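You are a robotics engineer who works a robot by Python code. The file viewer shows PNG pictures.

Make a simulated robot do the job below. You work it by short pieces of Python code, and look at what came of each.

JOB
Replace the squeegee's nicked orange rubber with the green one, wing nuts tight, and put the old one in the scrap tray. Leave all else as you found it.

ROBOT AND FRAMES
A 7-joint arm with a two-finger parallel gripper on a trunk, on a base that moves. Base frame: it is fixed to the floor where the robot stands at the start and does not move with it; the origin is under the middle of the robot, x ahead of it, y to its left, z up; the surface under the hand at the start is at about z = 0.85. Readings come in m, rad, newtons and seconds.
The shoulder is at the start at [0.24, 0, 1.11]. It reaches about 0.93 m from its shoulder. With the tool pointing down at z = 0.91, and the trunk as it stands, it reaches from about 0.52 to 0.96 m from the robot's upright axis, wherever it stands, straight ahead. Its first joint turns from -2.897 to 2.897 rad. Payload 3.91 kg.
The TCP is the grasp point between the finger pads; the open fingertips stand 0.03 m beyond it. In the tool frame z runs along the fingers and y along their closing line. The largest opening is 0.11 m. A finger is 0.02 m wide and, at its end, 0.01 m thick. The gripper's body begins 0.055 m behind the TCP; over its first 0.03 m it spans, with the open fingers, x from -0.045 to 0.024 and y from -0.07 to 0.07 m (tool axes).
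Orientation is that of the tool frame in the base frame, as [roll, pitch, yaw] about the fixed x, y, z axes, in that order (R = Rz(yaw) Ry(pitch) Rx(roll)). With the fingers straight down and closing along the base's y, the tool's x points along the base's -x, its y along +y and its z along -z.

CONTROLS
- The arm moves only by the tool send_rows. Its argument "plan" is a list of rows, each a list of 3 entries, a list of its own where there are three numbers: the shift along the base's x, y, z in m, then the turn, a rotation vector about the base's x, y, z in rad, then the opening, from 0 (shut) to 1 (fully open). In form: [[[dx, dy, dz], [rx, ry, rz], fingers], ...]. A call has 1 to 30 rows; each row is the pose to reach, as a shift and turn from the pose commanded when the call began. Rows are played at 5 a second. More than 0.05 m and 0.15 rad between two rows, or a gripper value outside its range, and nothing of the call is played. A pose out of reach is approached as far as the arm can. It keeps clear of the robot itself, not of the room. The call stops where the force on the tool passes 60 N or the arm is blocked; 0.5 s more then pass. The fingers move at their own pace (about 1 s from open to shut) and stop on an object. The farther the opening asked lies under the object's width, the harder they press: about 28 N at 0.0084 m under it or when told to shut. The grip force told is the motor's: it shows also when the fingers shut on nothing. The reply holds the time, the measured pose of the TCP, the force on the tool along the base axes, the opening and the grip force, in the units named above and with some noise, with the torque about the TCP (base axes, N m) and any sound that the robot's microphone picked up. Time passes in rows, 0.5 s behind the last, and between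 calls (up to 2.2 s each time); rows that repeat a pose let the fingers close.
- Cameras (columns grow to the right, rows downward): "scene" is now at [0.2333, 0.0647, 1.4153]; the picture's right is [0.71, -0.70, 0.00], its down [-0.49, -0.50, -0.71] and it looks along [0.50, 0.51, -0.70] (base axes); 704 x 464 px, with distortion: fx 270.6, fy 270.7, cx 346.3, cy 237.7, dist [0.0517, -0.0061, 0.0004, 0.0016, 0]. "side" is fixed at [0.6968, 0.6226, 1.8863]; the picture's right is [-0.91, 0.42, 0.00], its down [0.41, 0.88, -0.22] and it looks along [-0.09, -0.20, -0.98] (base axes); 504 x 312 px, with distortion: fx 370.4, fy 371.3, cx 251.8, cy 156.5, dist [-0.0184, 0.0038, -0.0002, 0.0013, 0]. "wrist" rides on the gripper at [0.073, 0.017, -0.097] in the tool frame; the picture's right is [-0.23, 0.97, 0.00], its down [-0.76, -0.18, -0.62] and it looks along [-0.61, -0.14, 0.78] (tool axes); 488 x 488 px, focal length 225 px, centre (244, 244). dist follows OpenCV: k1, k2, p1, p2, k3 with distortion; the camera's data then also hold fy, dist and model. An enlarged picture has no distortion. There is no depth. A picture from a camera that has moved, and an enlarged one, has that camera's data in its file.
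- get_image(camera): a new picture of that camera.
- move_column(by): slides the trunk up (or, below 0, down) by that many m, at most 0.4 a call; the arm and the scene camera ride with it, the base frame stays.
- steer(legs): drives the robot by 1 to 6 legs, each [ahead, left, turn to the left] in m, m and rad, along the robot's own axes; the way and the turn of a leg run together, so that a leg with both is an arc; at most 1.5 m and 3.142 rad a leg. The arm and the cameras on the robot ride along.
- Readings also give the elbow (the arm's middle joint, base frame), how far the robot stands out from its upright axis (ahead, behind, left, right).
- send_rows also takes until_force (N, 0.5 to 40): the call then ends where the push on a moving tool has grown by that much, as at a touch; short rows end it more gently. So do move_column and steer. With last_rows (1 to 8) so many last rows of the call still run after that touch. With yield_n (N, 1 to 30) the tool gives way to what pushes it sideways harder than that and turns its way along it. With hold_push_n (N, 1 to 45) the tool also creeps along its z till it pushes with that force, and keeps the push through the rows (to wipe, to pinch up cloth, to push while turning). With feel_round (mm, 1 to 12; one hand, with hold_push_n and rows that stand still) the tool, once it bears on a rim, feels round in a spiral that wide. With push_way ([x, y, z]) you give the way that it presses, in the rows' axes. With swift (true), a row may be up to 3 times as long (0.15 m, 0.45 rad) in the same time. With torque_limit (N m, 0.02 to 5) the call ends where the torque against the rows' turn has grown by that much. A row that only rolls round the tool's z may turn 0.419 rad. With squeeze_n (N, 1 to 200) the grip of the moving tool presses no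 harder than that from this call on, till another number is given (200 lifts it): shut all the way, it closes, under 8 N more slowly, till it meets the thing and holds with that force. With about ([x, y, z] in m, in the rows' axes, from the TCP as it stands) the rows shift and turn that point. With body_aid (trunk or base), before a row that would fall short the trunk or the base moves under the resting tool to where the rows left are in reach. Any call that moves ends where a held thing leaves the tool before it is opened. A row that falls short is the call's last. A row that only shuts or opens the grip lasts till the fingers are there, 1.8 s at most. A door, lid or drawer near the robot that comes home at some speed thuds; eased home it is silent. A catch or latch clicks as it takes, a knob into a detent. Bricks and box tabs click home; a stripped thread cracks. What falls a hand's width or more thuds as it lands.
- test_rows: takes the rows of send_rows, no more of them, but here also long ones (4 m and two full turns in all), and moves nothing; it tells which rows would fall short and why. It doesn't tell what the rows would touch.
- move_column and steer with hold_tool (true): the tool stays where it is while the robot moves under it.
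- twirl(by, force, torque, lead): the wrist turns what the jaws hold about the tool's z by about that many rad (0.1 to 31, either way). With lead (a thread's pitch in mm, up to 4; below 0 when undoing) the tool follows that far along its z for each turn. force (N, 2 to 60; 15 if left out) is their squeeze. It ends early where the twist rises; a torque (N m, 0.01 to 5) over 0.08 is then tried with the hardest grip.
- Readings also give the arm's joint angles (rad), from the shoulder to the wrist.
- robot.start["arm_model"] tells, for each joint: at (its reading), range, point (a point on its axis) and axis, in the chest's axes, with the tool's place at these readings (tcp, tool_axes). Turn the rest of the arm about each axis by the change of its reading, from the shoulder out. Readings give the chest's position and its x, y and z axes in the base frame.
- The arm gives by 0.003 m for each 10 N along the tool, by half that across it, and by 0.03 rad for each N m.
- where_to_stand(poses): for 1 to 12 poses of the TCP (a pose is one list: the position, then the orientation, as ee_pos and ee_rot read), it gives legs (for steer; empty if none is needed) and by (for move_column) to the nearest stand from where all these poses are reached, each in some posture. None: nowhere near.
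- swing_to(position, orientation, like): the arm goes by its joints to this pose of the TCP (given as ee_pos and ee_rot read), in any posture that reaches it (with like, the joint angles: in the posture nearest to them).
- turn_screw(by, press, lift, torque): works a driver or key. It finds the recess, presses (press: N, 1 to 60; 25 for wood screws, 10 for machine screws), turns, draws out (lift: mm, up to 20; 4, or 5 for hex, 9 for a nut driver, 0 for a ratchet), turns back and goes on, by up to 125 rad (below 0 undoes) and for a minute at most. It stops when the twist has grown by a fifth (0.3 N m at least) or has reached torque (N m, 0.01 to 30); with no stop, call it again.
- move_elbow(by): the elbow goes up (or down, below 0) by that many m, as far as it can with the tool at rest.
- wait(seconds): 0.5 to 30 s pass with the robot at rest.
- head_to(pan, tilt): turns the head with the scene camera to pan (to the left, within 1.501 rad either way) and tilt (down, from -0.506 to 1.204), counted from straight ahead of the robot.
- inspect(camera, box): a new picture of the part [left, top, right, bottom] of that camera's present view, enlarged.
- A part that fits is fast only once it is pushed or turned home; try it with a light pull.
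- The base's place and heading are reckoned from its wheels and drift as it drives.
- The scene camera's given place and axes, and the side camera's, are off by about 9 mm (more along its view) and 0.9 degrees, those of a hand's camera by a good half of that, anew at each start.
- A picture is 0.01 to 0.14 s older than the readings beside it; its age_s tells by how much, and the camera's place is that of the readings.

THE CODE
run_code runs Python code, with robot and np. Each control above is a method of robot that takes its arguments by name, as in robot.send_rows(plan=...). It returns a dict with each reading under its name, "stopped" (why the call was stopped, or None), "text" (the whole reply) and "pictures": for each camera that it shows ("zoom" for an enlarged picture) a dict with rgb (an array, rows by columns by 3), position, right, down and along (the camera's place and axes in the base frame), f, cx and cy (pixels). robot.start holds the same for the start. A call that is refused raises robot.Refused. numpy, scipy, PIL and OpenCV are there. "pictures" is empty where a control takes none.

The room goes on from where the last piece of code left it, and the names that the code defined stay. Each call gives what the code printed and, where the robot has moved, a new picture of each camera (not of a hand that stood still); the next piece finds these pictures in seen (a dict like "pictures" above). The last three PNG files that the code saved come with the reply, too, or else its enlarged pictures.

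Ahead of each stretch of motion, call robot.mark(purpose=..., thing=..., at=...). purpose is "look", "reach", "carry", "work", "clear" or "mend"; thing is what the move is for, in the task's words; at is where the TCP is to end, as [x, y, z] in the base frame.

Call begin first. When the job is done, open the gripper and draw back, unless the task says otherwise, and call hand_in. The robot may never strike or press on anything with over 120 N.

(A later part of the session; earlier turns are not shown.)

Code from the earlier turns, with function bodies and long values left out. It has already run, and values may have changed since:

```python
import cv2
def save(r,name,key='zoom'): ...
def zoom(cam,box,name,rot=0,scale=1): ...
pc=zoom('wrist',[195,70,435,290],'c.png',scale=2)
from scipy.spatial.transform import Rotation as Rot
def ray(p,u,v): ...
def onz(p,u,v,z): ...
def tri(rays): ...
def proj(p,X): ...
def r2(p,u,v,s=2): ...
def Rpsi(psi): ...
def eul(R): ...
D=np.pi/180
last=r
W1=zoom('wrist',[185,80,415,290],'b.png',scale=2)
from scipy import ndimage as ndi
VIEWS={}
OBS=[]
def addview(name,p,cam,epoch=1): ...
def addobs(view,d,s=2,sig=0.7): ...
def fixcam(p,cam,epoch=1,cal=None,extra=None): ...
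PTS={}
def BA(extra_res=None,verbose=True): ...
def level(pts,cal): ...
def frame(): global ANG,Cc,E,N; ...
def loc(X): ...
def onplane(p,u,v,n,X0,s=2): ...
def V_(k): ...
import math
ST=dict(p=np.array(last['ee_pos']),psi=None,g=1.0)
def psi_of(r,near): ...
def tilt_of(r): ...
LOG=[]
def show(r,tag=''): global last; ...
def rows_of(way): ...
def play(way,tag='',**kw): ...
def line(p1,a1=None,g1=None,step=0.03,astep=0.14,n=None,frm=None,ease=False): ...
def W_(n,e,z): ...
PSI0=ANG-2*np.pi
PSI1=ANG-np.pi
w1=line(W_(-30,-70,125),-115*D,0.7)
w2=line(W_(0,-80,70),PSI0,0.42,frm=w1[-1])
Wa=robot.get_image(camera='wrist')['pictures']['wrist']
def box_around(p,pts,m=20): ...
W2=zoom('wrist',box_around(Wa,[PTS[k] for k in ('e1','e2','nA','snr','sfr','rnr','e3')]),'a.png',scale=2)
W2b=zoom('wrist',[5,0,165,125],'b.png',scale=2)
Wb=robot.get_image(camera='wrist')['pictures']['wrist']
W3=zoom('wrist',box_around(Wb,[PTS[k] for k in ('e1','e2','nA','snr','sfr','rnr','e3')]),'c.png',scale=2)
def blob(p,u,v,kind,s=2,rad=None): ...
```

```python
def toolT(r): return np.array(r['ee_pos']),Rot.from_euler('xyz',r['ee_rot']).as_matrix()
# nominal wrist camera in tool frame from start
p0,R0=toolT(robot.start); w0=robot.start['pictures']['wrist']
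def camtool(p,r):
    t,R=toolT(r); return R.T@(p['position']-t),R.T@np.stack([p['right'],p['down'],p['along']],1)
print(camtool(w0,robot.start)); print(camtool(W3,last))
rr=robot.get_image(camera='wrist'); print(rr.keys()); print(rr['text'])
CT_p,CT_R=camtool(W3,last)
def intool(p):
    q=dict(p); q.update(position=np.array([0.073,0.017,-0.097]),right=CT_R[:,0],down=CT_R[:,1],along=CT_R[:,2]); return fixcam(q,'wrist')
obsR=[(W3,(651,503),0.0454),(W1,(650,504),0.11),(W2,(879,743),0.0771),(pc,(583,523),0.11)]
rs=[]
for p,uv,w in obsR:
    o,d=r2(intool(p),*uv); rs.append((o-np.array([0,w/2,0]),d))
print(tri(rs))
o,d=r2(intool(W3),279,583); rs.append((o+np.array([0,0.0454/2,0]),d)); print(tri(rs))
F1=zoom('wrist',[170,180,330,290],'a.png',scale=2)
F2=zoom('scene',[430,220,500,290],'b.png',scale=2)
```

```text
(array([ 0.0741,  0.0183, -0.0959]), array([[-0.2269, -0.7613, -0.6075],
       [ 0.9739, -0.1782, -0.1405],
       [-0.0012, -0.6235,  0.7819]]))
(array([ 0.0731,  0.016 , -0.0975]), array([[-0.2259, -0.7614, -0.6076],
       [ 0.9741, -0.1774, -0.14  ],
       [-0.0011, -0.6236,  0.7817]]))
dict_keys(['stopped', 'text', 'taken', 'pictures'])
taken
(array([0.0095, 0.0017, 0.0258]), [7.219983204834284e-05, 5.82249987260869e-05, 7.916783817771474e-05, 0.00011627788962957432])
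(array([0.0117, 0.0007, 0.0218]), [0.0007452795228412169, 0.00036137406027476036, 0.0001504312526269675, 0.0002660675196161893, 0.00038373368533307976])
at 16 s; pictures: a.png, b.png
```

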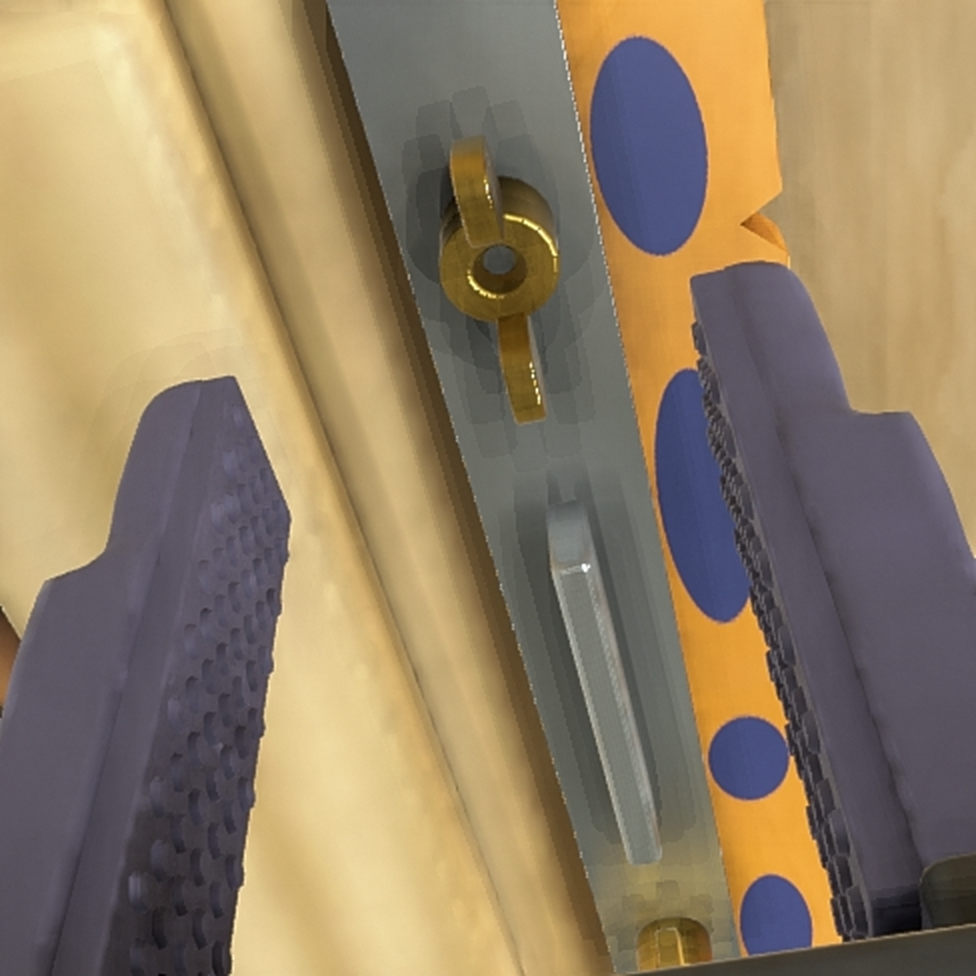

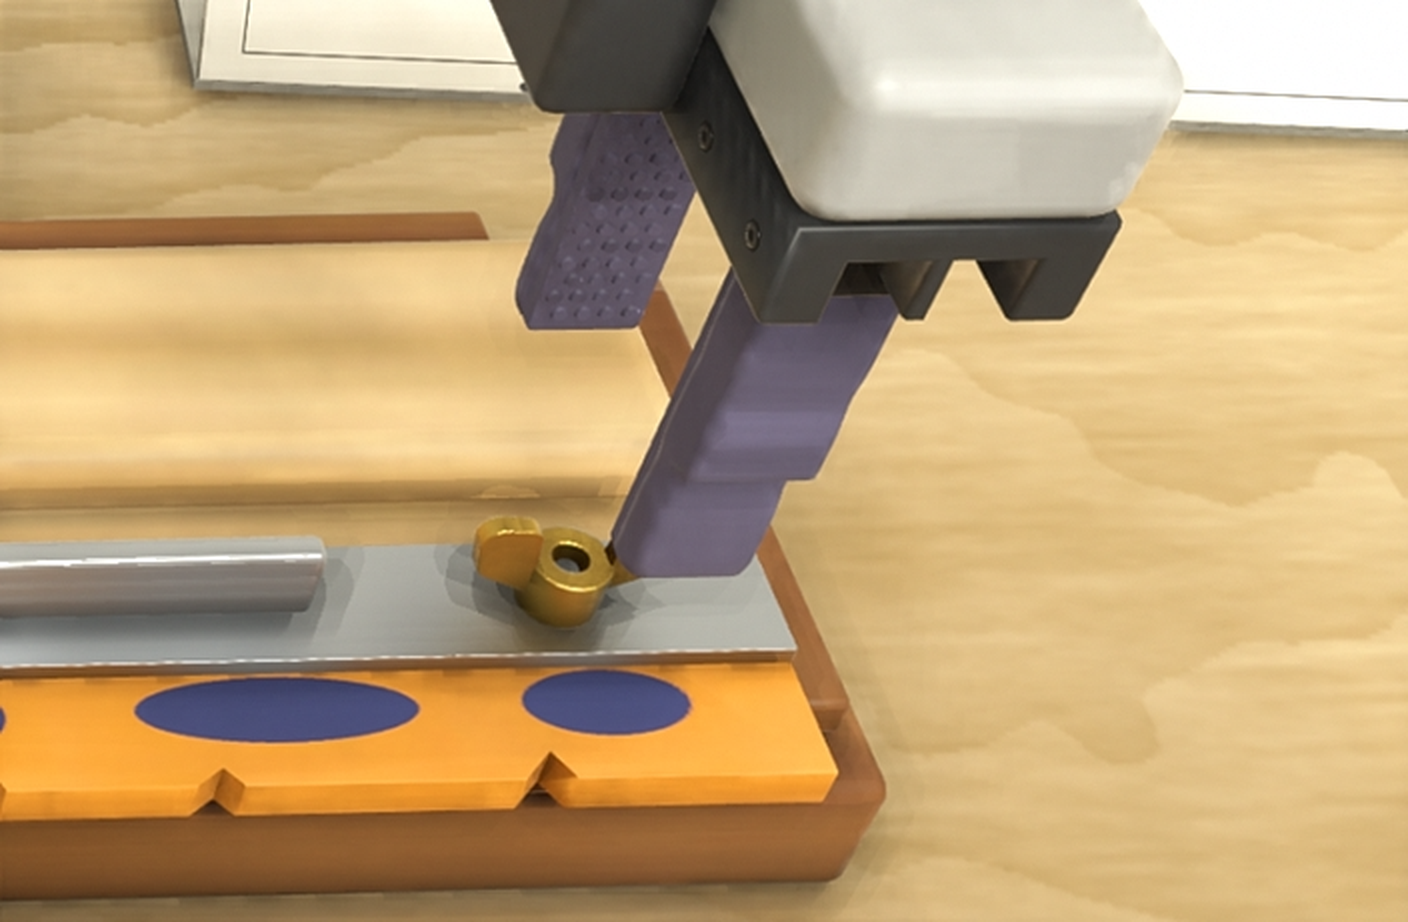

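```python
c=fixcam(F2,'scene')
t=np.array(last['ee_pos'])
for uv in [(527,329),(640,328)]: print('far finger inner edge',loc(onplane(c,*uv,N,t+N*0.0232)).round(1))
print('expected',loc(t+[0,0,-.03]))
print('nut',loc(onplane(c,570,557,np.array([0,0,1.]),PTS['nA'])))
for i in range(4):
    q=robot.get_image(camera='wrist')['pictures']['wrist']; print(q['position'],q['along'],q['age_s'])
print(W3['position'],Wb['position'],seen['wrist']['position'],last['pictures'].keys(), last['ee_pos'], last['ee_rot'])
w=intool(F1)
for uv,y in [((692,277),.0232),((233,377),-.0232),((290,517),-.0232)]:
    o,d=r2(w,*uv); print(o+d*(y-o[1])/d[1], o+d*(0.03-o[2])/d[2])
```

```text
far finger inner edge [ 25.6 -71.3  43.7]
far finger inner edge [ 25.6 -91.5  43.4]
expected [  2.4278 -81.8155  37.5654]
nut [  0.304  -80.5985  10.7906]
[0.6783 0.2398 1.071 ] [-0.108   0.6181 -0.7786] 0.054
[0.6783 0.2398 1.071 ] [-0.108   0.6181 -0.7786] 0.054
[0.6783 0.2398 1.071 ] [-0.108   0.6181 -0.7786] 0.054
[0.6783 0.2398 1.071 ] [-0.108   0.6181 -0.7786] 0.054
[0.6783 0.2398 1.071 ] [0.6783 0.2398 1.071 ] [0.6783 0.2398 1.071 ] dict_keys([]) [0.6645, 0.3138, 0.9739] [-3.141, 0.005, -1.172]
[0.0194 0.0232 0.008 ] [0.0071 0.0247 0.03  ]
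[ 0.0102 -0.0232  0.024 ] [ 0.0068 -0.0252  0.03  ]
[-0.009  -0.0232  0.0244] [-0.013 -0.025  0.03 ]
at 16 s; pictures: none, as the robot has not moved
```

```python
def level2(pts,cal):
    return level(pts,cal)+[np.array([(CT_R[2]@cal['wrist'][:3]-0.0056)/0.0002])]
BA(level2,verbose=False); frame(); print(Cc,ANG/D,PTS['nA'],PTS['nB'],PTS['gh1'])
PSI0=ANG-2*np.pi; PSI1=ANG-np.pi
err=np.array(last['ee_pos'])-ST['p']
tgt=np.array([PTS['nA'][0],PTS['nA'][1],Cc[2]+0.033])
robot.mark(purpose='reach',thing='right wing nut',at=tgt.tolist())
way=line(tgt-err,PSI0+0.3*D,0.42,n=5,ease=True)
r=play(way+[way[-1]],'down')
G1=zoom('wrist',[170,150,330,290],'a.png',scale=2)
G2=zoom('scene',[425,235,490,285],'b.png',scale=1.5)
```

```text
[0.6299 0.388  0.9006] 113.27099743403525 [0.6616 0.3141 0.9114] [0.5982 0.462  0.9113] [0.4956 0.584  0.8556]
down t=17.2 loc=[ -1.  -79.5  33.3] err=[-0.7 -0.6 -1.2] psi=-246.5/-246.4 tilt=[ 1. -4.] F(nez)=[0.1 0.3 0.2] T=[-0.01, 0.02, 0.02] w=0.0454 ff=0.1 j7=1.878 stop=None joints allow a turn about the tool's z of: [1.047, -4.887]
at 17 s; pictures: scene, wrist, side, a.png, b.png
```

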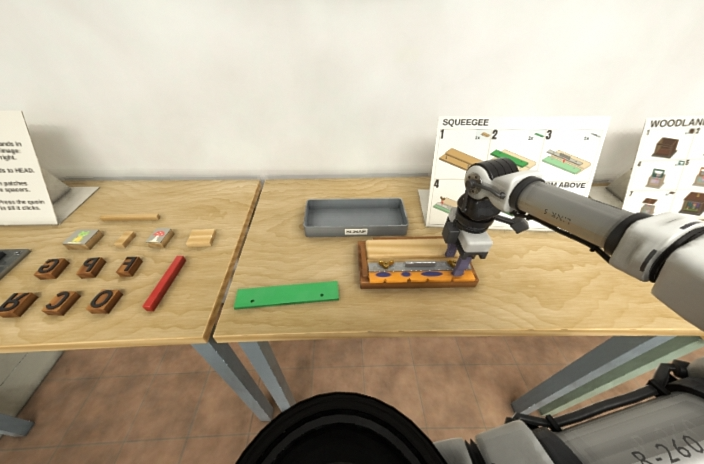

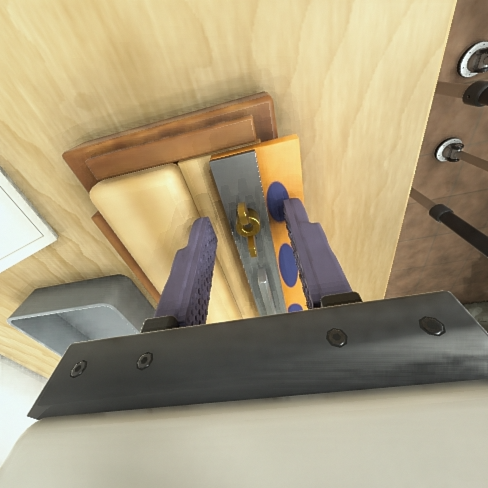

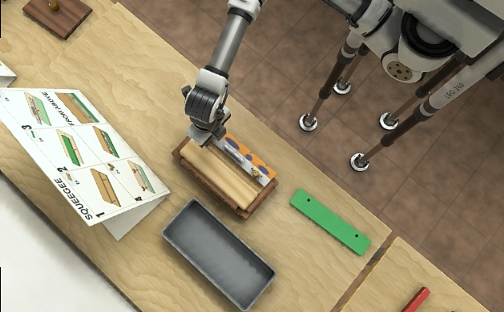

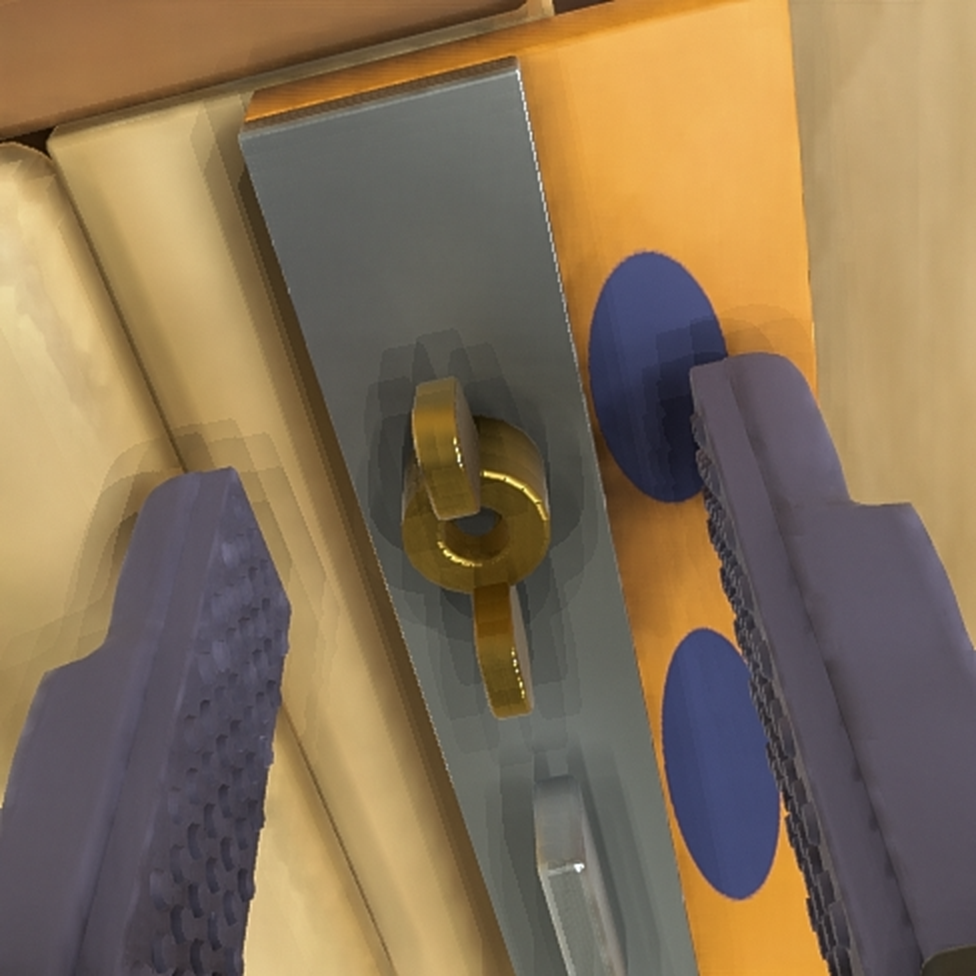

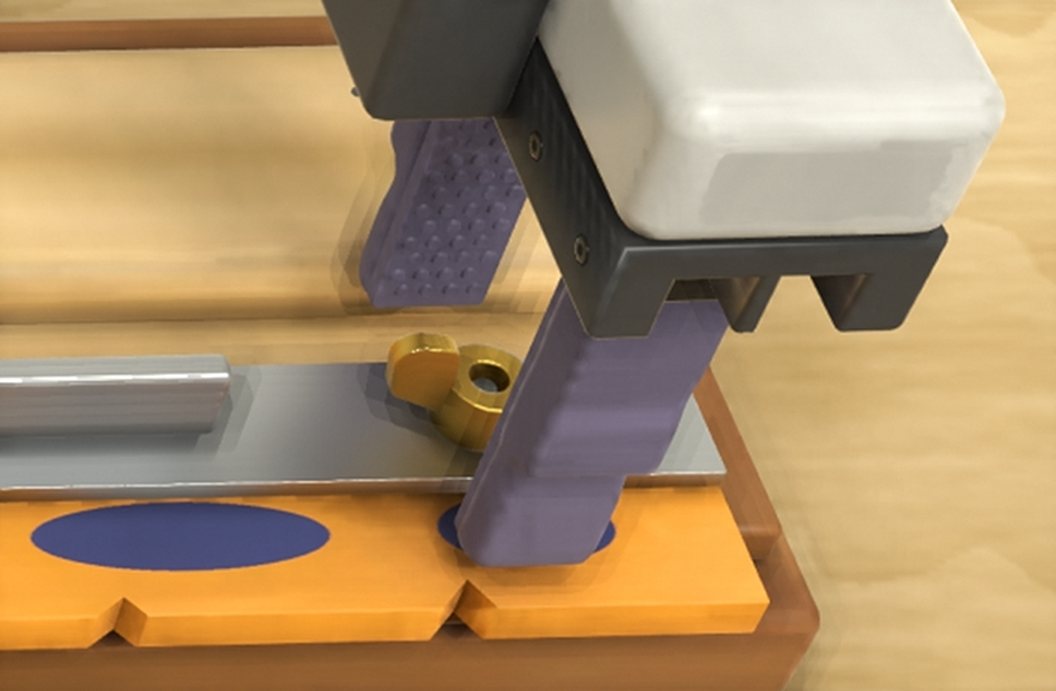

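```python
OFF=np.array([0.0,-0.0009,-0.0013])
pA=tgt-OFF
robot.mark(purpose='work',thing='right wing nut',at=tgt.tolist())
a=ST['psi']
r=play([(pA,a,0.25),(pA,a,0.0),(pA,a,0.0),(pA,a,0.0)],'shut')
r=play(line(pA,a+0.3,0.0,astep=0.1),'turn')
G1=zoom('wrist',[170,150,330,290],'a.png',scale=1.5)
```

```text
shut t=18.8 loc=[ -0.4 -81.   33. ] err=[-0.  -1.5 -1.3] psi=-246.5/-246.4 tilt=[ 0. -2.] F(nez)=[ 0.6  0.1 -0.2] T=[-0.02, -0.02, -0.02] w=0.014 ff=27.8 j7=1.874 stop=None mean force: [-0.04, -0.03, -0.18] joints allow a turn about the tool's z of: [1.047, -4.887]
turn t=19.8 loc=[ -0.5 -81.   33.1] err=[-0.1 -1.6 -1.2] psi=-229.5/-229.2 tilt=[ 1. -4.] F(nez)=[-0.3  0.1  3.1] T=[0.05, -0.01, -0.04] w=0.014 ff=28.0 j7=1.587 stop=None joints allow a turn about the tool's z of: [1.396, -4.538]
at 20 s; pictures: scene, wrist, side, a.png
```

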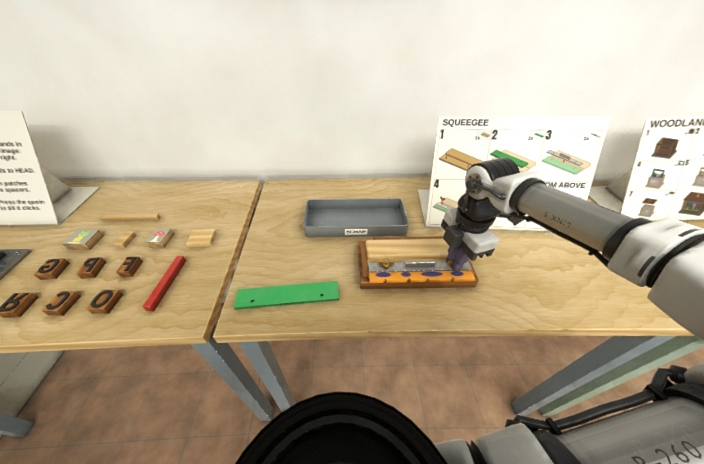

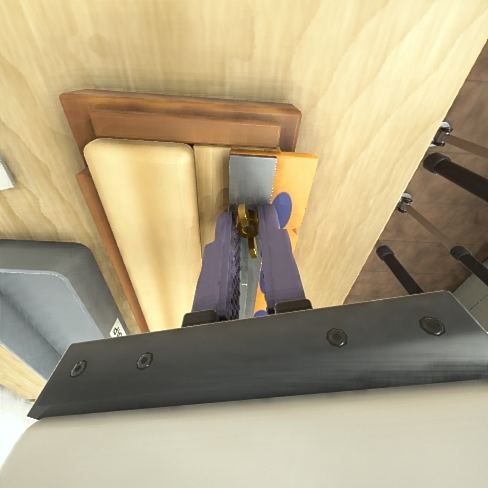

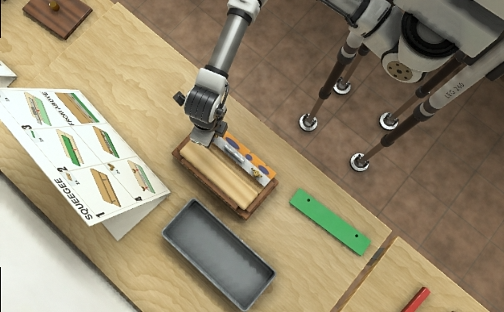

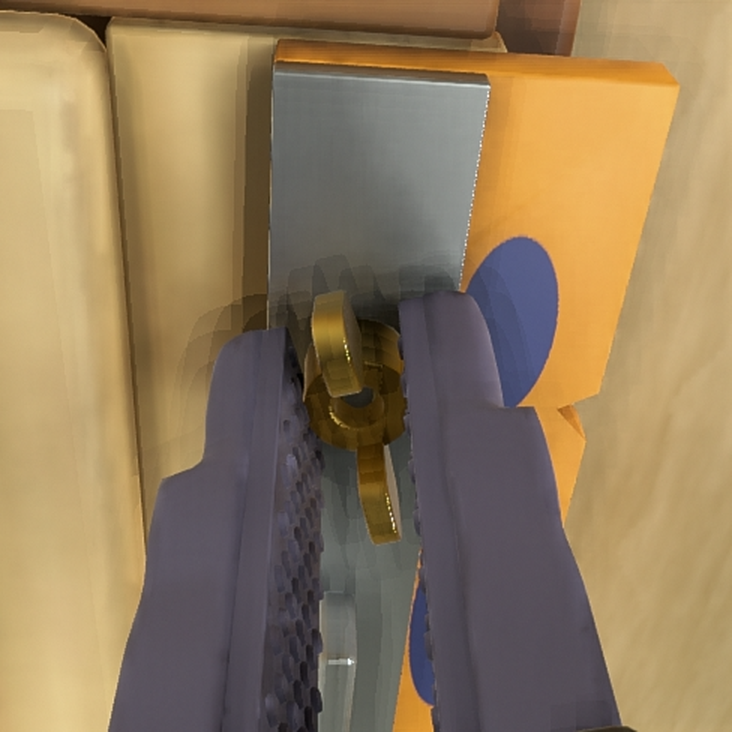

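```python
PS=a
way=line(pA+[0,0,0.0007],PS+np.pi,0.0,astep=0.41)
try:
    r=play(way,'stroke')
except robot.Refused as ex:
    print('refused',ex)
G1=zoom('wrist',[170,150,330,290],'a.png',scale=1.5)
G2=zoom('scene',[425,235,490,285],'b.png',scale=1.5)
```

```text
stroke t=21.7 loc=[ -0.5 -81.2  33.5] err=[-0.  -1.8 -1.5] psi=-66.3/-66.4 tilt=[-1.  1.] F(nez)=[0.2 0.  0.2] T=[-0.02, -0.01, -0.06] w=0.014 ff=28.2 j7=-1.241 stop=None joints allow a turn about the tool's z of: [4.189, -1.745]
at 22 s; pictures: scene, wrist, side, a.png, b.png
```

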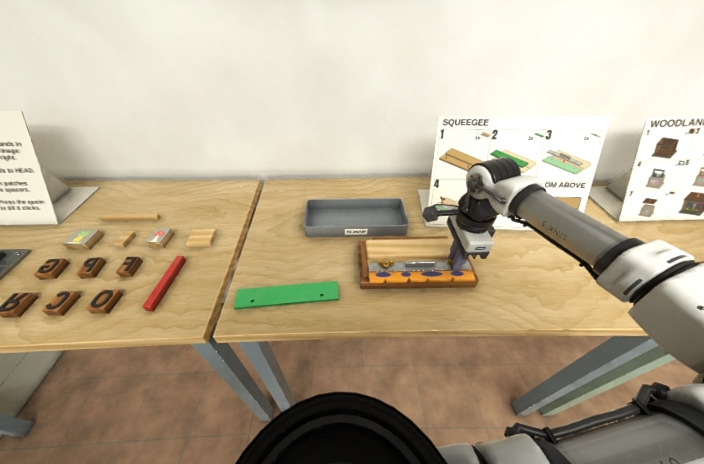

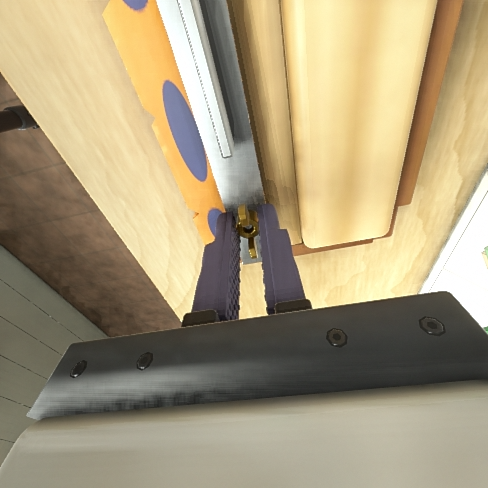

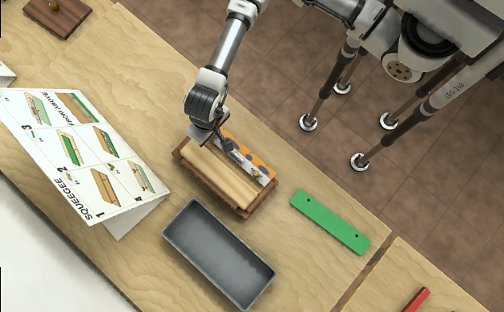

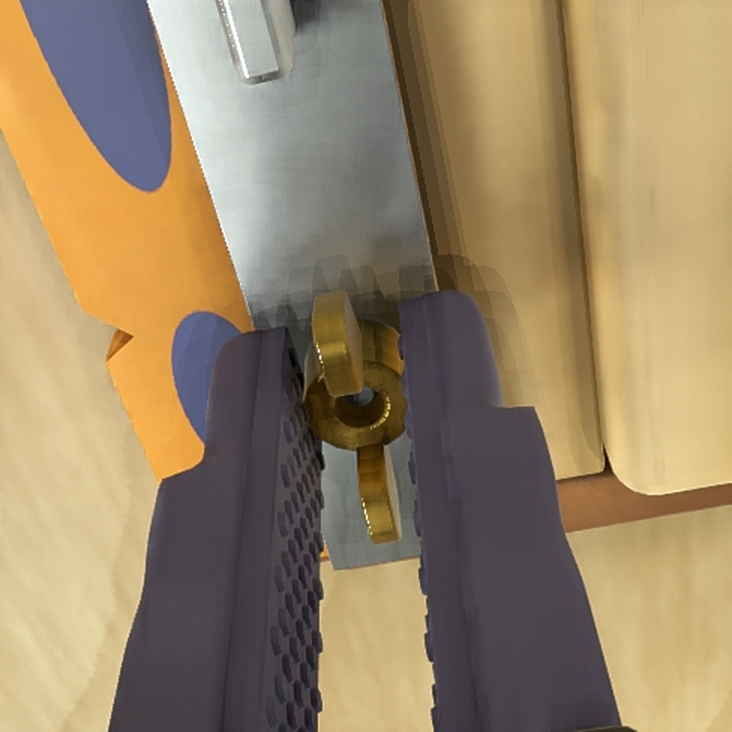

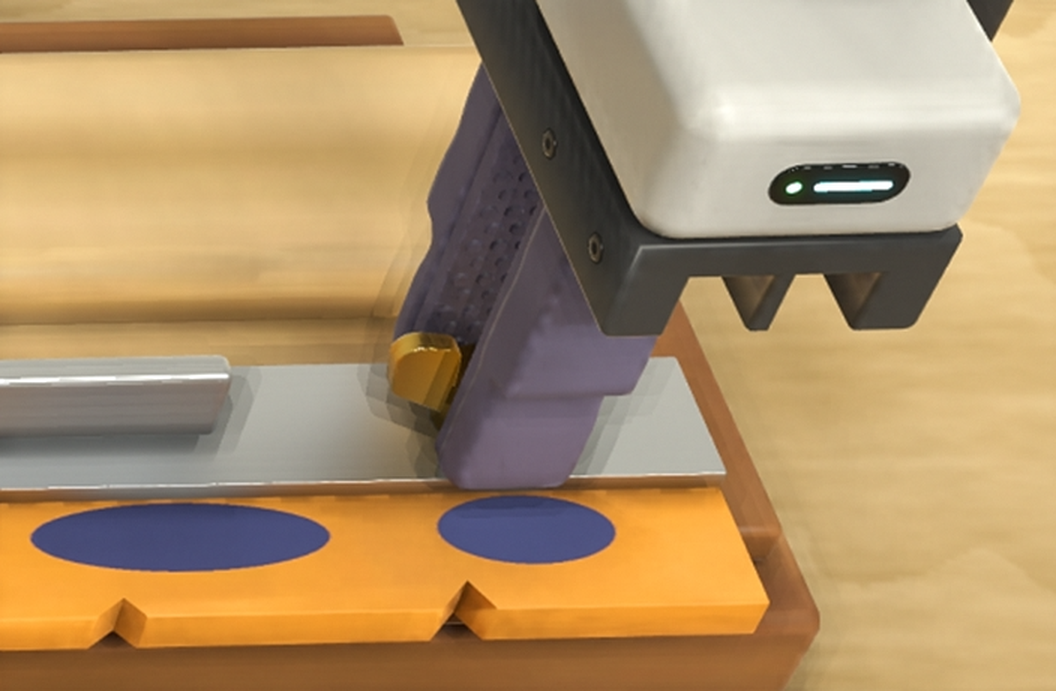

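```python
UP=np.array([0,0,1.])
def undo_stroke(base,k,a0,pull=0.0009,tag=''):
    # k half turns already done
    p=base+UP*0.0005*k
    way=[(ST['p'].copy(),ST['psi'],0.42)]
    way+=line(p,a0,0.42,astep=0.41,frm=way[-1])
    way+=[(p,a0,0.0)]
    way+=line(p+UP*(0.0005+pull),a0+np.pi,0.0,astep=0.41,frm=way[-1])
    return play(way,f'{tag}k={k+1}')
kA=1
for i in range(3):
    r=undo_stroke(pA,kA,PS); kA+=1
    if r['stopped'] or r['contact_force'][2]>-1.3 or abs(r['width']-0.014)>0.002: break
G1=zoom('wrist',[170,150,330,290],'a.png',scale=1.5)
G2=zoom('scene',[425,235,490,285],'b.png',scale=1.5)
```

```text
k=2 t=27.2 loc=[  0.1 -81.3  33.5] err=[ 0.5 -1.6 -2.7] psi=-66.4/-66.4 tilt=[-0. -1.] F(nez)=[-0.1  1.3 -3.2] T=[-0.03, 0.0, -0.01] w=0.014 ff=28.0 j7=-1.236 stop=None joints allow a turn about the tool's z of: [4.189, -1.745]
k=3 t=32.7 loc=[  0.4 -82.6  35. ] err=[ 1.3 -2.7 -1.7] psi=-66.4/-66.4 tilt=[ 1. -1.] F(nez)=[-0.  -1.3  0.3] T=[0.03, 0.02, -0.07] w=0.014 ff=28.0 j7=-1.237 stop=None joints allow a turn about the tool's z of: [4.189, -1.745]
at 33 s; pictures: scene, wrist, side, a.png, b.png
```

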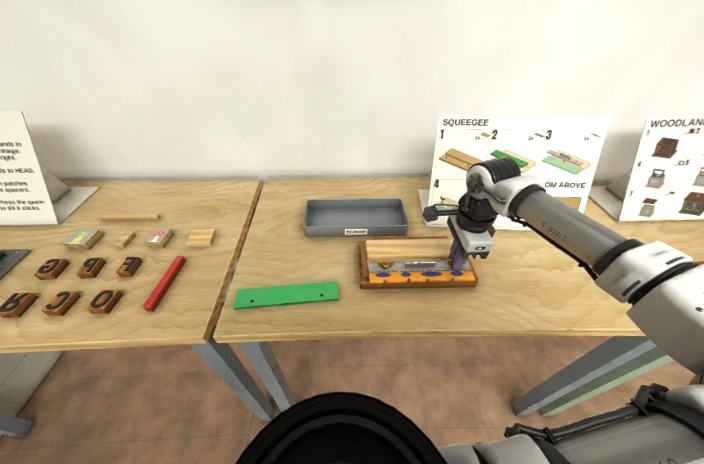

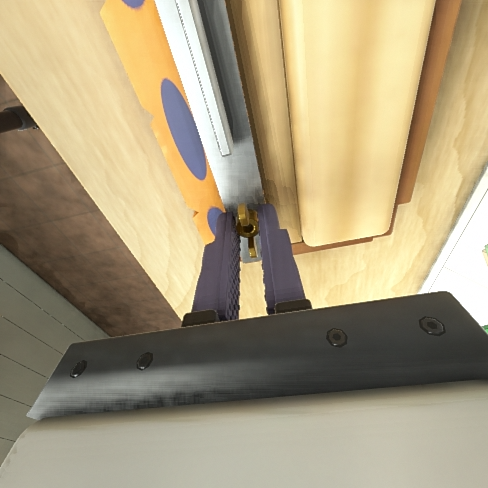

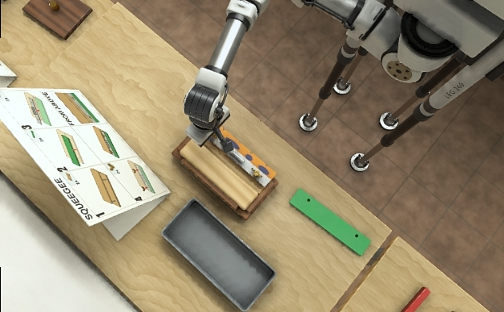

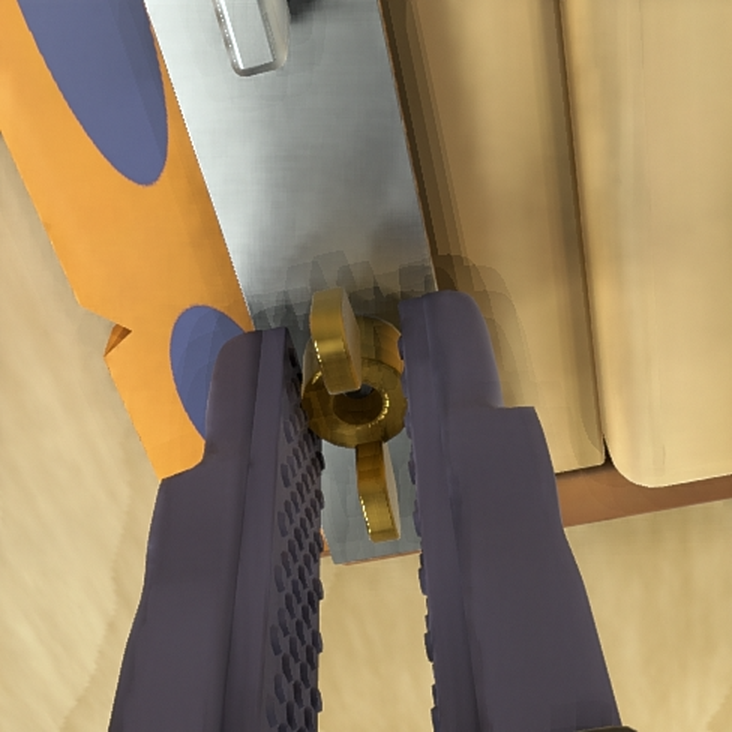

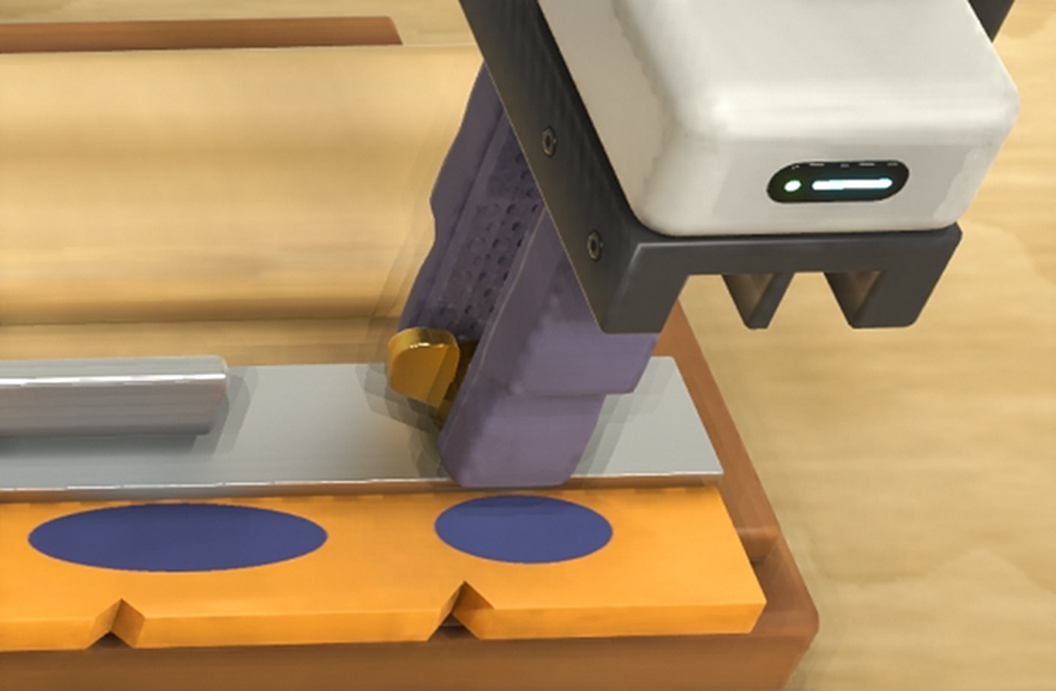

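```python
def track(ref,cur,box,s=1.0,sr=45):
    x0,y0,x1,y1=[int(round(b/s)) for b in box]
    T=ref['rgb'][y0:y1,x0:x1].astype(np.float32); H,Wd=cur['rgb'].shape[:2]
    X0,Y0=max(0,x0-sr),max(0,y0-sr)
    I=cur['rgb'][Y0:min(H,y1+sr),X0:min(Wd,x1+sr)].astype(np.float32)
    m=cv2.matchTemplate(I,T,cv2.TM_CCOEFF_NORMED); j,i=np.unravel_index(m.argmax(),m.shape)
    def sub(a,b,c): return 0.5*(a-c)/(a-2*b+c) if (a-2*b+c)!=0 else 0
    di=sub(*m[j,i-1:i+2]) if 0<i<m.shape[1]-1 else 0; dj=sub(*m[j-1:j+2,i]) if 0<j<m.shape[0]-1 else 0
    return np.array([X0+i+di-x0,Y0+j+dj-y0]),float(m.max())
def pix2mm(p,X,d):  # pixel shift -> (e,z) mm, if n is unchanged
    J=np.stack([proj(p,X+E*.001)-proj(p,X),proj(p,X+UP*.001)-proj(p,X)],1); return np.linalg.solve(J,d)
REF_A=G2
def checkA():
    g=robot.inspect(camera='scene',box=[425,235,490,285])['pictures']['zoom']; c=fixcam(g,'scene')
    out=[]
    for nm,b in [('wing',(392,325,455,375)),('hand',(755,150,920,215)),('e1',(430,500,620,600))]:
        d,q=track(REF_A,g,b,1.5); out.append(f"{nm} {pix2mm(c,PTS['nA'],d).round(2)} q{q:.2f}")
    print('   ',*out,(g['position']-REF_A['position']).round(4)); return g
for i in range(3):
    r=undo_stroke(pA,kA,PS,pull=0.0012); kA+=1; print('    expected rise',(kA-3)*0.5); g=checkA()
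    if r['stopped'] or abs(r['width']-0.014)>0.002: break
G1=zoom('wrist',[170,150,330,290],'a.png',scale=1.5)
G2=zoom('scene',[425,235,490,285],'b.png',scale=1.5)
```

```text
k=4 t=38.2 loc=[ -0.6 -80.8  34.9] err=[-0.3 -1.5 -2.6] psi=-66.6/-66.4 tilt=[ 2. -3.] F(nez)=[-0.6 -0.2 -2.8] T=[0.03, -0.03, 0.01] w=0.014 ff=28.0 j7=-1.23 stop=None joints allow a turn about the tool's z of: [4.189, -1.745]
    expected rise 0.5
    wing [-0.75  0.39] q0.89 hand [1.36 0.17] q0.98 e1 [-0.79 -0.02] q1.00 [-0.0002  0.0002  0.0002]
k=5 t=43.9 loc=[ -1.  -81.4  36.4] err=[-0.4 -2.2 -1.6] psi=-66.4/-66.4 tilt=[ 5. -2.] F(nez)=[ 1.5 -2.7 -3.4] T=[0.0, -0.03, -0.07] w=0.014 ff=28.2 j7=-1.232 stop=None joints allow a turn about the tool's z of: [4.189, -1.745]
    expected rise 1.0
    wing [-0.19  2.43] q0.94 hand [-0.46  2.4 ] q0.98 e1 [-0.21  1.07] q1.00 [ 0.0003  0.     -0.0019]
k=6 t=50.8 loc=[ -1.8 -80.2  36.4] err=[-1.6 -1.4 -2.1] psi=-66.7/-66.4 tilt=[ 1. -3.] F(nez)=[-0.2  0.4 -1. ] T=[-0.03, -0.02, -0.01] w=0.014 ff=27.7 j7=-1.23 stop=None joints allow a turn about the tool's z of: [4.189, -1.745]
    expected rise 1.5
    wing [-0.45  4.28] q0.91 hand [0.21 4.56] q0.97 e1 [-0.73  2.4 ] q1.00 [ 0.      0.0002 -0.0026]
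at 51 s; pictures: scene, wrist, side, a.png, b.png
```

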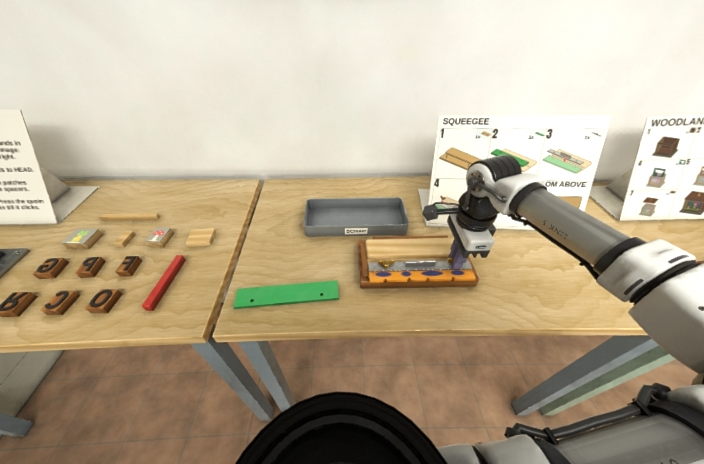

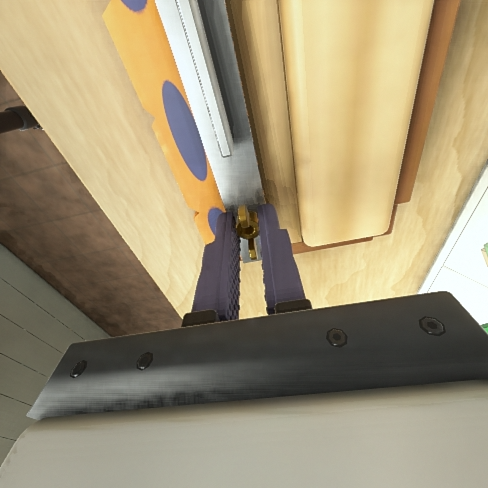

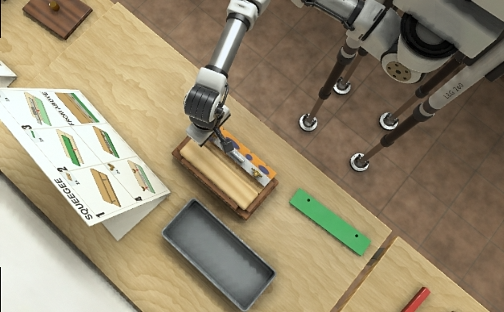

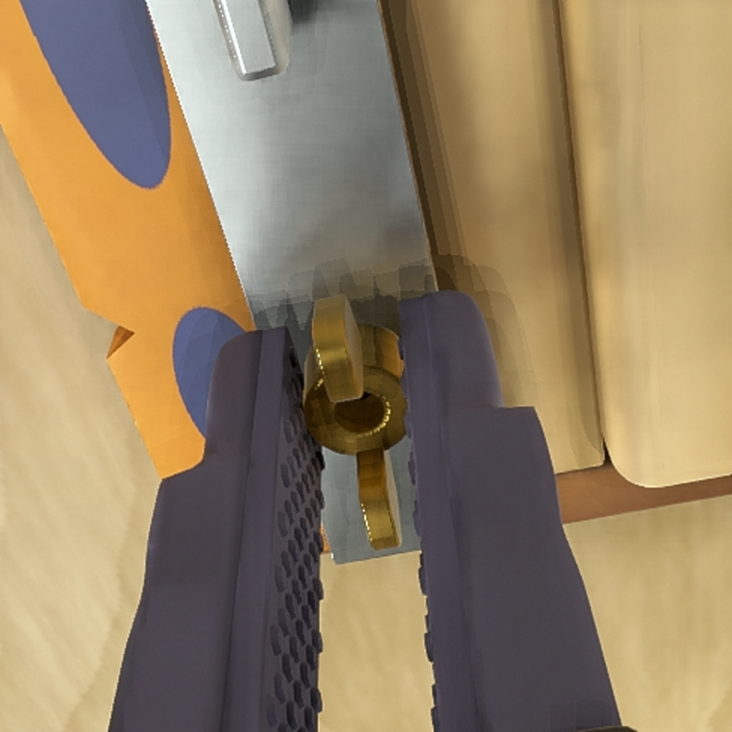

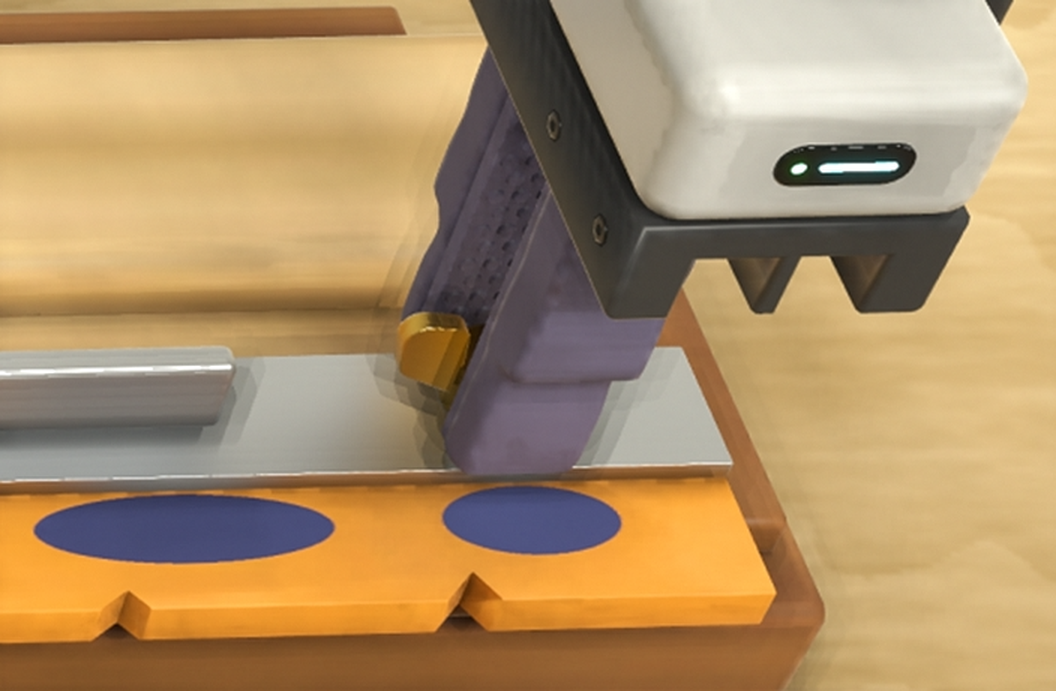

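```python
def checkA():
    g=robot.inspect(camera='scene',box=[425,235,490,285])['pictures']['zoom']; c=fixcam(g,'scene')
    o={}
    for nm,b in [('wing',(392,325,455,375)),('hand',(755,150,920,215)),('e1',(430,500,620,600)),('cradle',(700,612,850,670))]:
        d,q=track(REF_A,g,b,1.5); o[nm]=pix2mm(c,PTS['nA'],d)
    print('    nut-e1',(o['wing']-o['e1']).round(2),'e1-cradle',(o['e1']-o['cradle']).round(2),'hand-e1',(o['hand']-o['e1']).round(2),'exp',(kA-3)*.5); return o
for i in range(4):
    r=undo_stroke(pA,kA,PS,pull=0.0015); kA+=1; o=checkA()
    if r['stopped'] or abs(r['width']-0.014)>0.002 or r['contact_force'][2]>-1.2: break
G1=zoom('wrist',[170,150,330,290],'a.png',scale=1.5)
G2=zoom('scene',[425,235,490,285],'b.png',scale=1.5)
```

```text
k=7 t=56.7 loc=[  0.  -82.9  38.7] err=[ 1.1 -3.1 -0.6] psi=-66.6/-66.4 tilt=[-2. -1.] F(nez)=[-1.1 -1.4 -1.5] T=[-0.07, -0.04, 0.01] w=0.014 ff=27.8 j7=-1.234 stop=None joints allow a turn about the tool's z of: [4.189, -1.745]
    nut-e1 [0.23 2.17] e1-cradle [-0.23 -0.01] hand-e1 [0.18 3.67] exp 2.0
k=8 t=62.2 loc=[  0.2 -83.2  38.9] err=[ 1.4 -3.3 -0.9] psi=-66.5/-66.4 tilt=[-1. -5.] F(nez)=[-5.  -1.1  0.3] T=[0.01, 0.03, 0.0] w=0.014 ff=27.7 j7=-1.237 stop=None joints allow a turn about the tool's z of: [4.189, -1.745]
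    nut-e1 [0.43 3.18] e1-cradle [-0.16  0.03] hand-e1 [0.48 6.84] exp 2.5
at 62 s; pictures: scene, wrist, side, a.png, b.png
```

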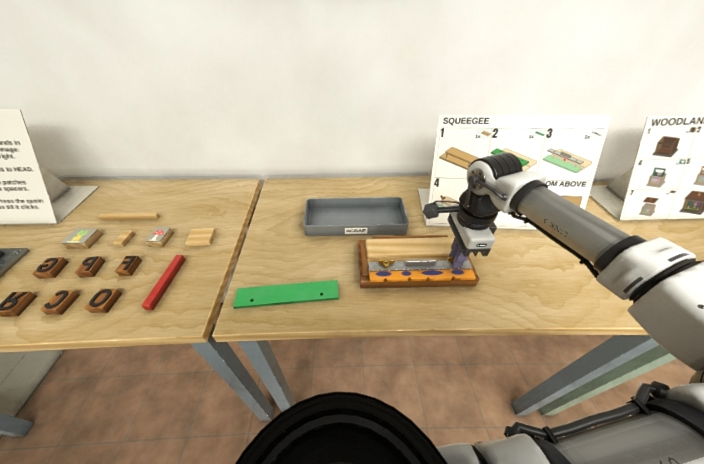

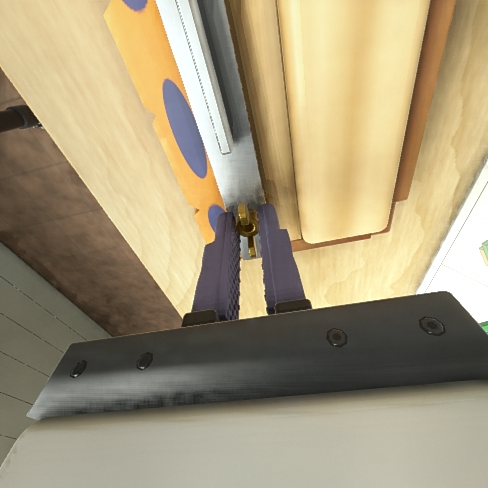

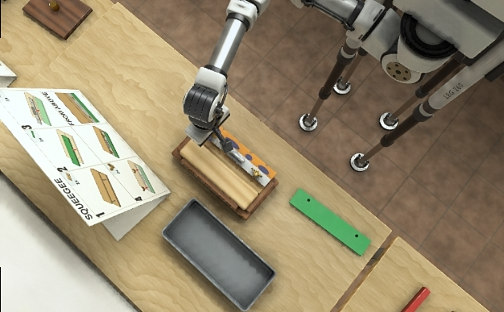

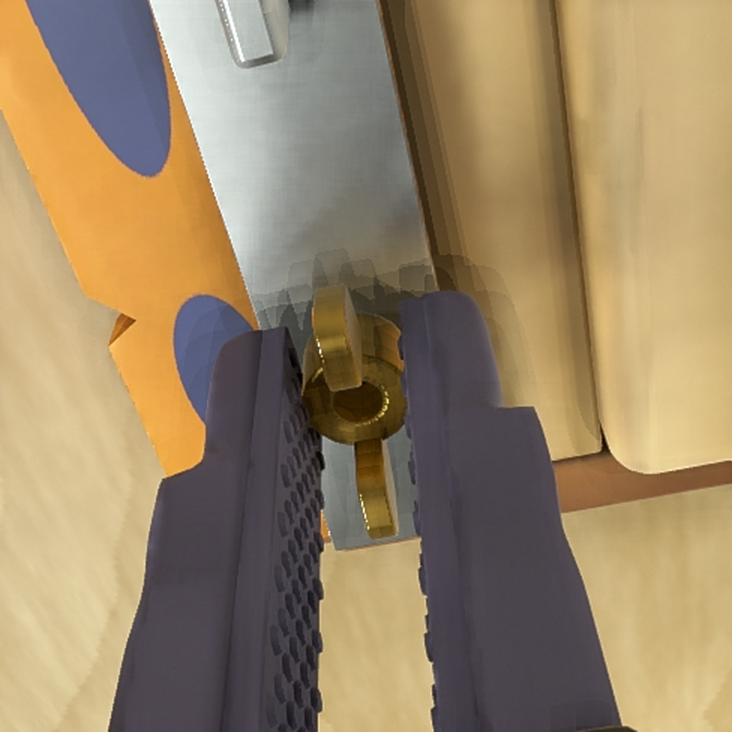

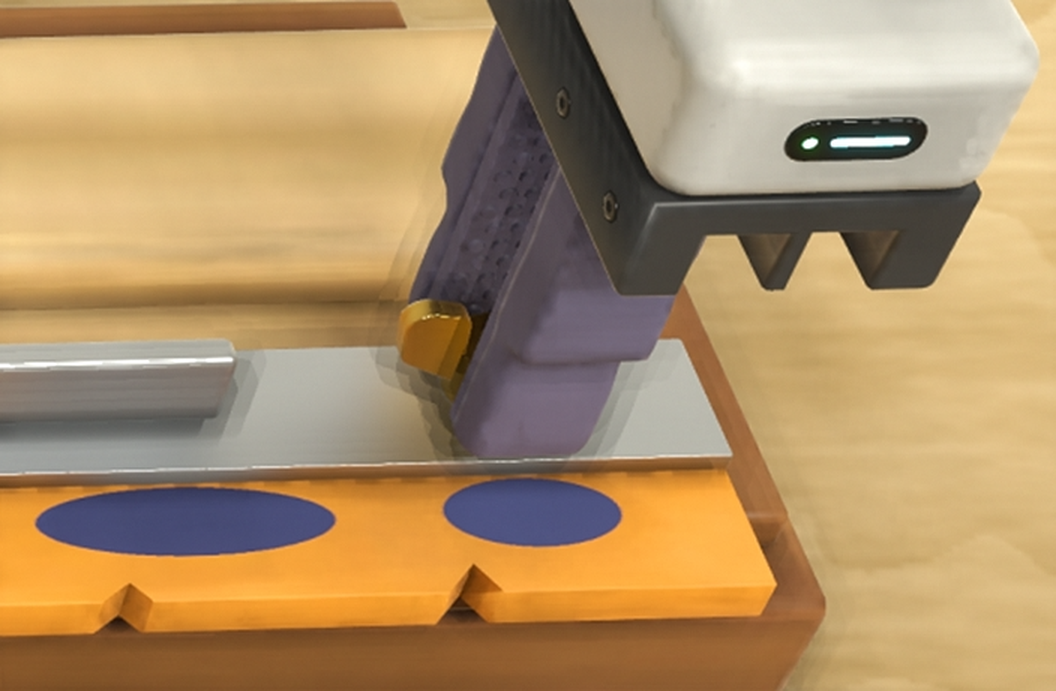

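```python
for tag,r_,st in LOG: print(tag,r_['joint angles'],r_['elbow'],r_['chest position'],r_['robot x, y, heading'],r_['trunk travel left (down, up)'])
print(G1['position'],last['ee_pos'],camtool(G1,last)[0])
print(last['text'])
```

```text
in1 [1.595, 1.904, -1.484, 1.881, -1.225, 1.548, -0.403] [0.3405, 0.0997, 1.2319] [0.0837, 0.352, 1.1097] [-0.0419, 0.2964, 0.432] [-0.625, 0.057]
in2 [1.504, 1.918, -1.667, 1.805, -1.246, 1.403, 1.855] [0.3688, 0.1135, 1.2288] [0.0837, 0.3527, 1.108] [-0.0419, 0.2964, 0.432] [-0.625, 0.057]
down [1.496, 1.876, -1.73, 1.838, -1.314, 1.344, 1.878] [0.3711, 0.1101, 1.211] [0.0837, 0.3527, 1.108] [-0.0419, 0.2964, 0.432] [-0.625, 0.057]
shut [1.497, 1.876, -1.731, 1.836, -1.314, 1.344, 1.874] [0.3711, 0.1101, 1.211] [0.0837, 0.3527, 1.108] [-0.0419, 0.2964, 0.432] [-0.625, 0.057]
turn [1.501, 1.843, -1.703, 1.836, -1.342, 1.375, 1.587] [0.3733, 0.1039, 1.2024] [0.0835, 0.3527, 1.1082] [-0.0419, 0.2964, 0.432] [-0.625, 0.057]
stroke [1.513, 1.705, -1.593, 1.834, -1.445, 1.513, -1.241] [0.3739, 0.0941, 1.1573] [0.0837, 0.3527, 1.1081] [-0.0419, 0.2964, 0.432] [-0.625, 0.057]
k=2 [1.511, 1.707, -1.592, 1.833, -1.447, 1.518, -1.236] [0.3731, 0.0978, 1.1572] [0.0843, 0.3531, 1.1074] [-0.0419, 0.2964, 0.432] [-0.625, 0.057]
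k=3 [1.513, 1.695, -1.587, 1.834, -1.457, 1.524, -1.237] [0.3742, 0.0963, 1.1521] [0.0844, 0.3526, 1.1095] [-0.0419, 0.2964, 0.432] [-0.625, 0.057]
k=4 [1.511, 1.698, -1.588, 1.836, -1.456, 1.522, -1.23] [0.3717, 0.0911, 1.1569] [0.0843, 0.3527, 1.1097] [-0.0419, 0.2964, 0.432] [-0.625, 0.057]
k=5 [1.517, 1.696, -1.578, 1.841, -1.457, 1.529, -1.232] [0.3706, 0.0924, 1.1526] [0.0856, 0.3525, 1.1078] [-0.0418, 0.2964, 0.432] [-0.625, 0.057]
k=6 [1.515, 1.7, -1.58, 1.838, -1.45, 1.529, -1.23] [0.3728, 0.0984, 1.1537] [0.0836, 0.3532, 1.1078] [-0.0419, 0.2964, 0.432] [-0.623, 0.06]
k=7 [1.513, 1.688, -1.574, 1.833, -1.459, 1.539, -1.234] [0.3762, 0.0937, 1.1516] [0.0846, 0.3522, 1.1101] [-0.0419, 0.2964, 0.432] [-0.623, 0.06]
k=8 [1.51, 1.7, -1.573, 1.827, -1.447, 1.541, -1.237] [0.3746, 0.0971, 1.1511] [0.0827, 0.3523, 1.1042] [-0.0419, 0.2964, 0.432] [-0.623, 0.06]
[0.6495 0.3861 1.0371] [0.663, 0.3117, 0.9395] [ 0.0732  0.017  -0.0979]
t: 62.2
ee_pos: [0.663, 0.3117, 0.9395]
ee_rot: [-3.139, 0.004, 1.981]
contact_force: [-4.1, -3.0, 0.3]
ft_torque: [0.01, 0.03, 0.0]
width: 0.014
finger_force: 27.7
joint angles: [1.51, 1.7, -1.573, 1.827, -1.447, 1.541, -1.237]
elbow: [0.3746, 0.0971, 1.1511]
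joints allow a turn about the tool's z of: [4.189, -1.745]
trunk travel left (down, up): [-0.623, 0.06]
robot x, y, heading: [-0.0419, 0.2964, 0.432]
stands out: [0.706, 0.34, 0.34, 0.419]
chest position: [0.0827, 0.3523, 1.1042]
chest axes: [[0.9098, 0.4151, 0.0002], [-0.4151, 0.9098, 0.0001], [-0.0001, -0.0002, 1.0]]
head pan, tilt: [-0.052, 0.799]
at 62 s; pictures: none, as the robot has not moved
```

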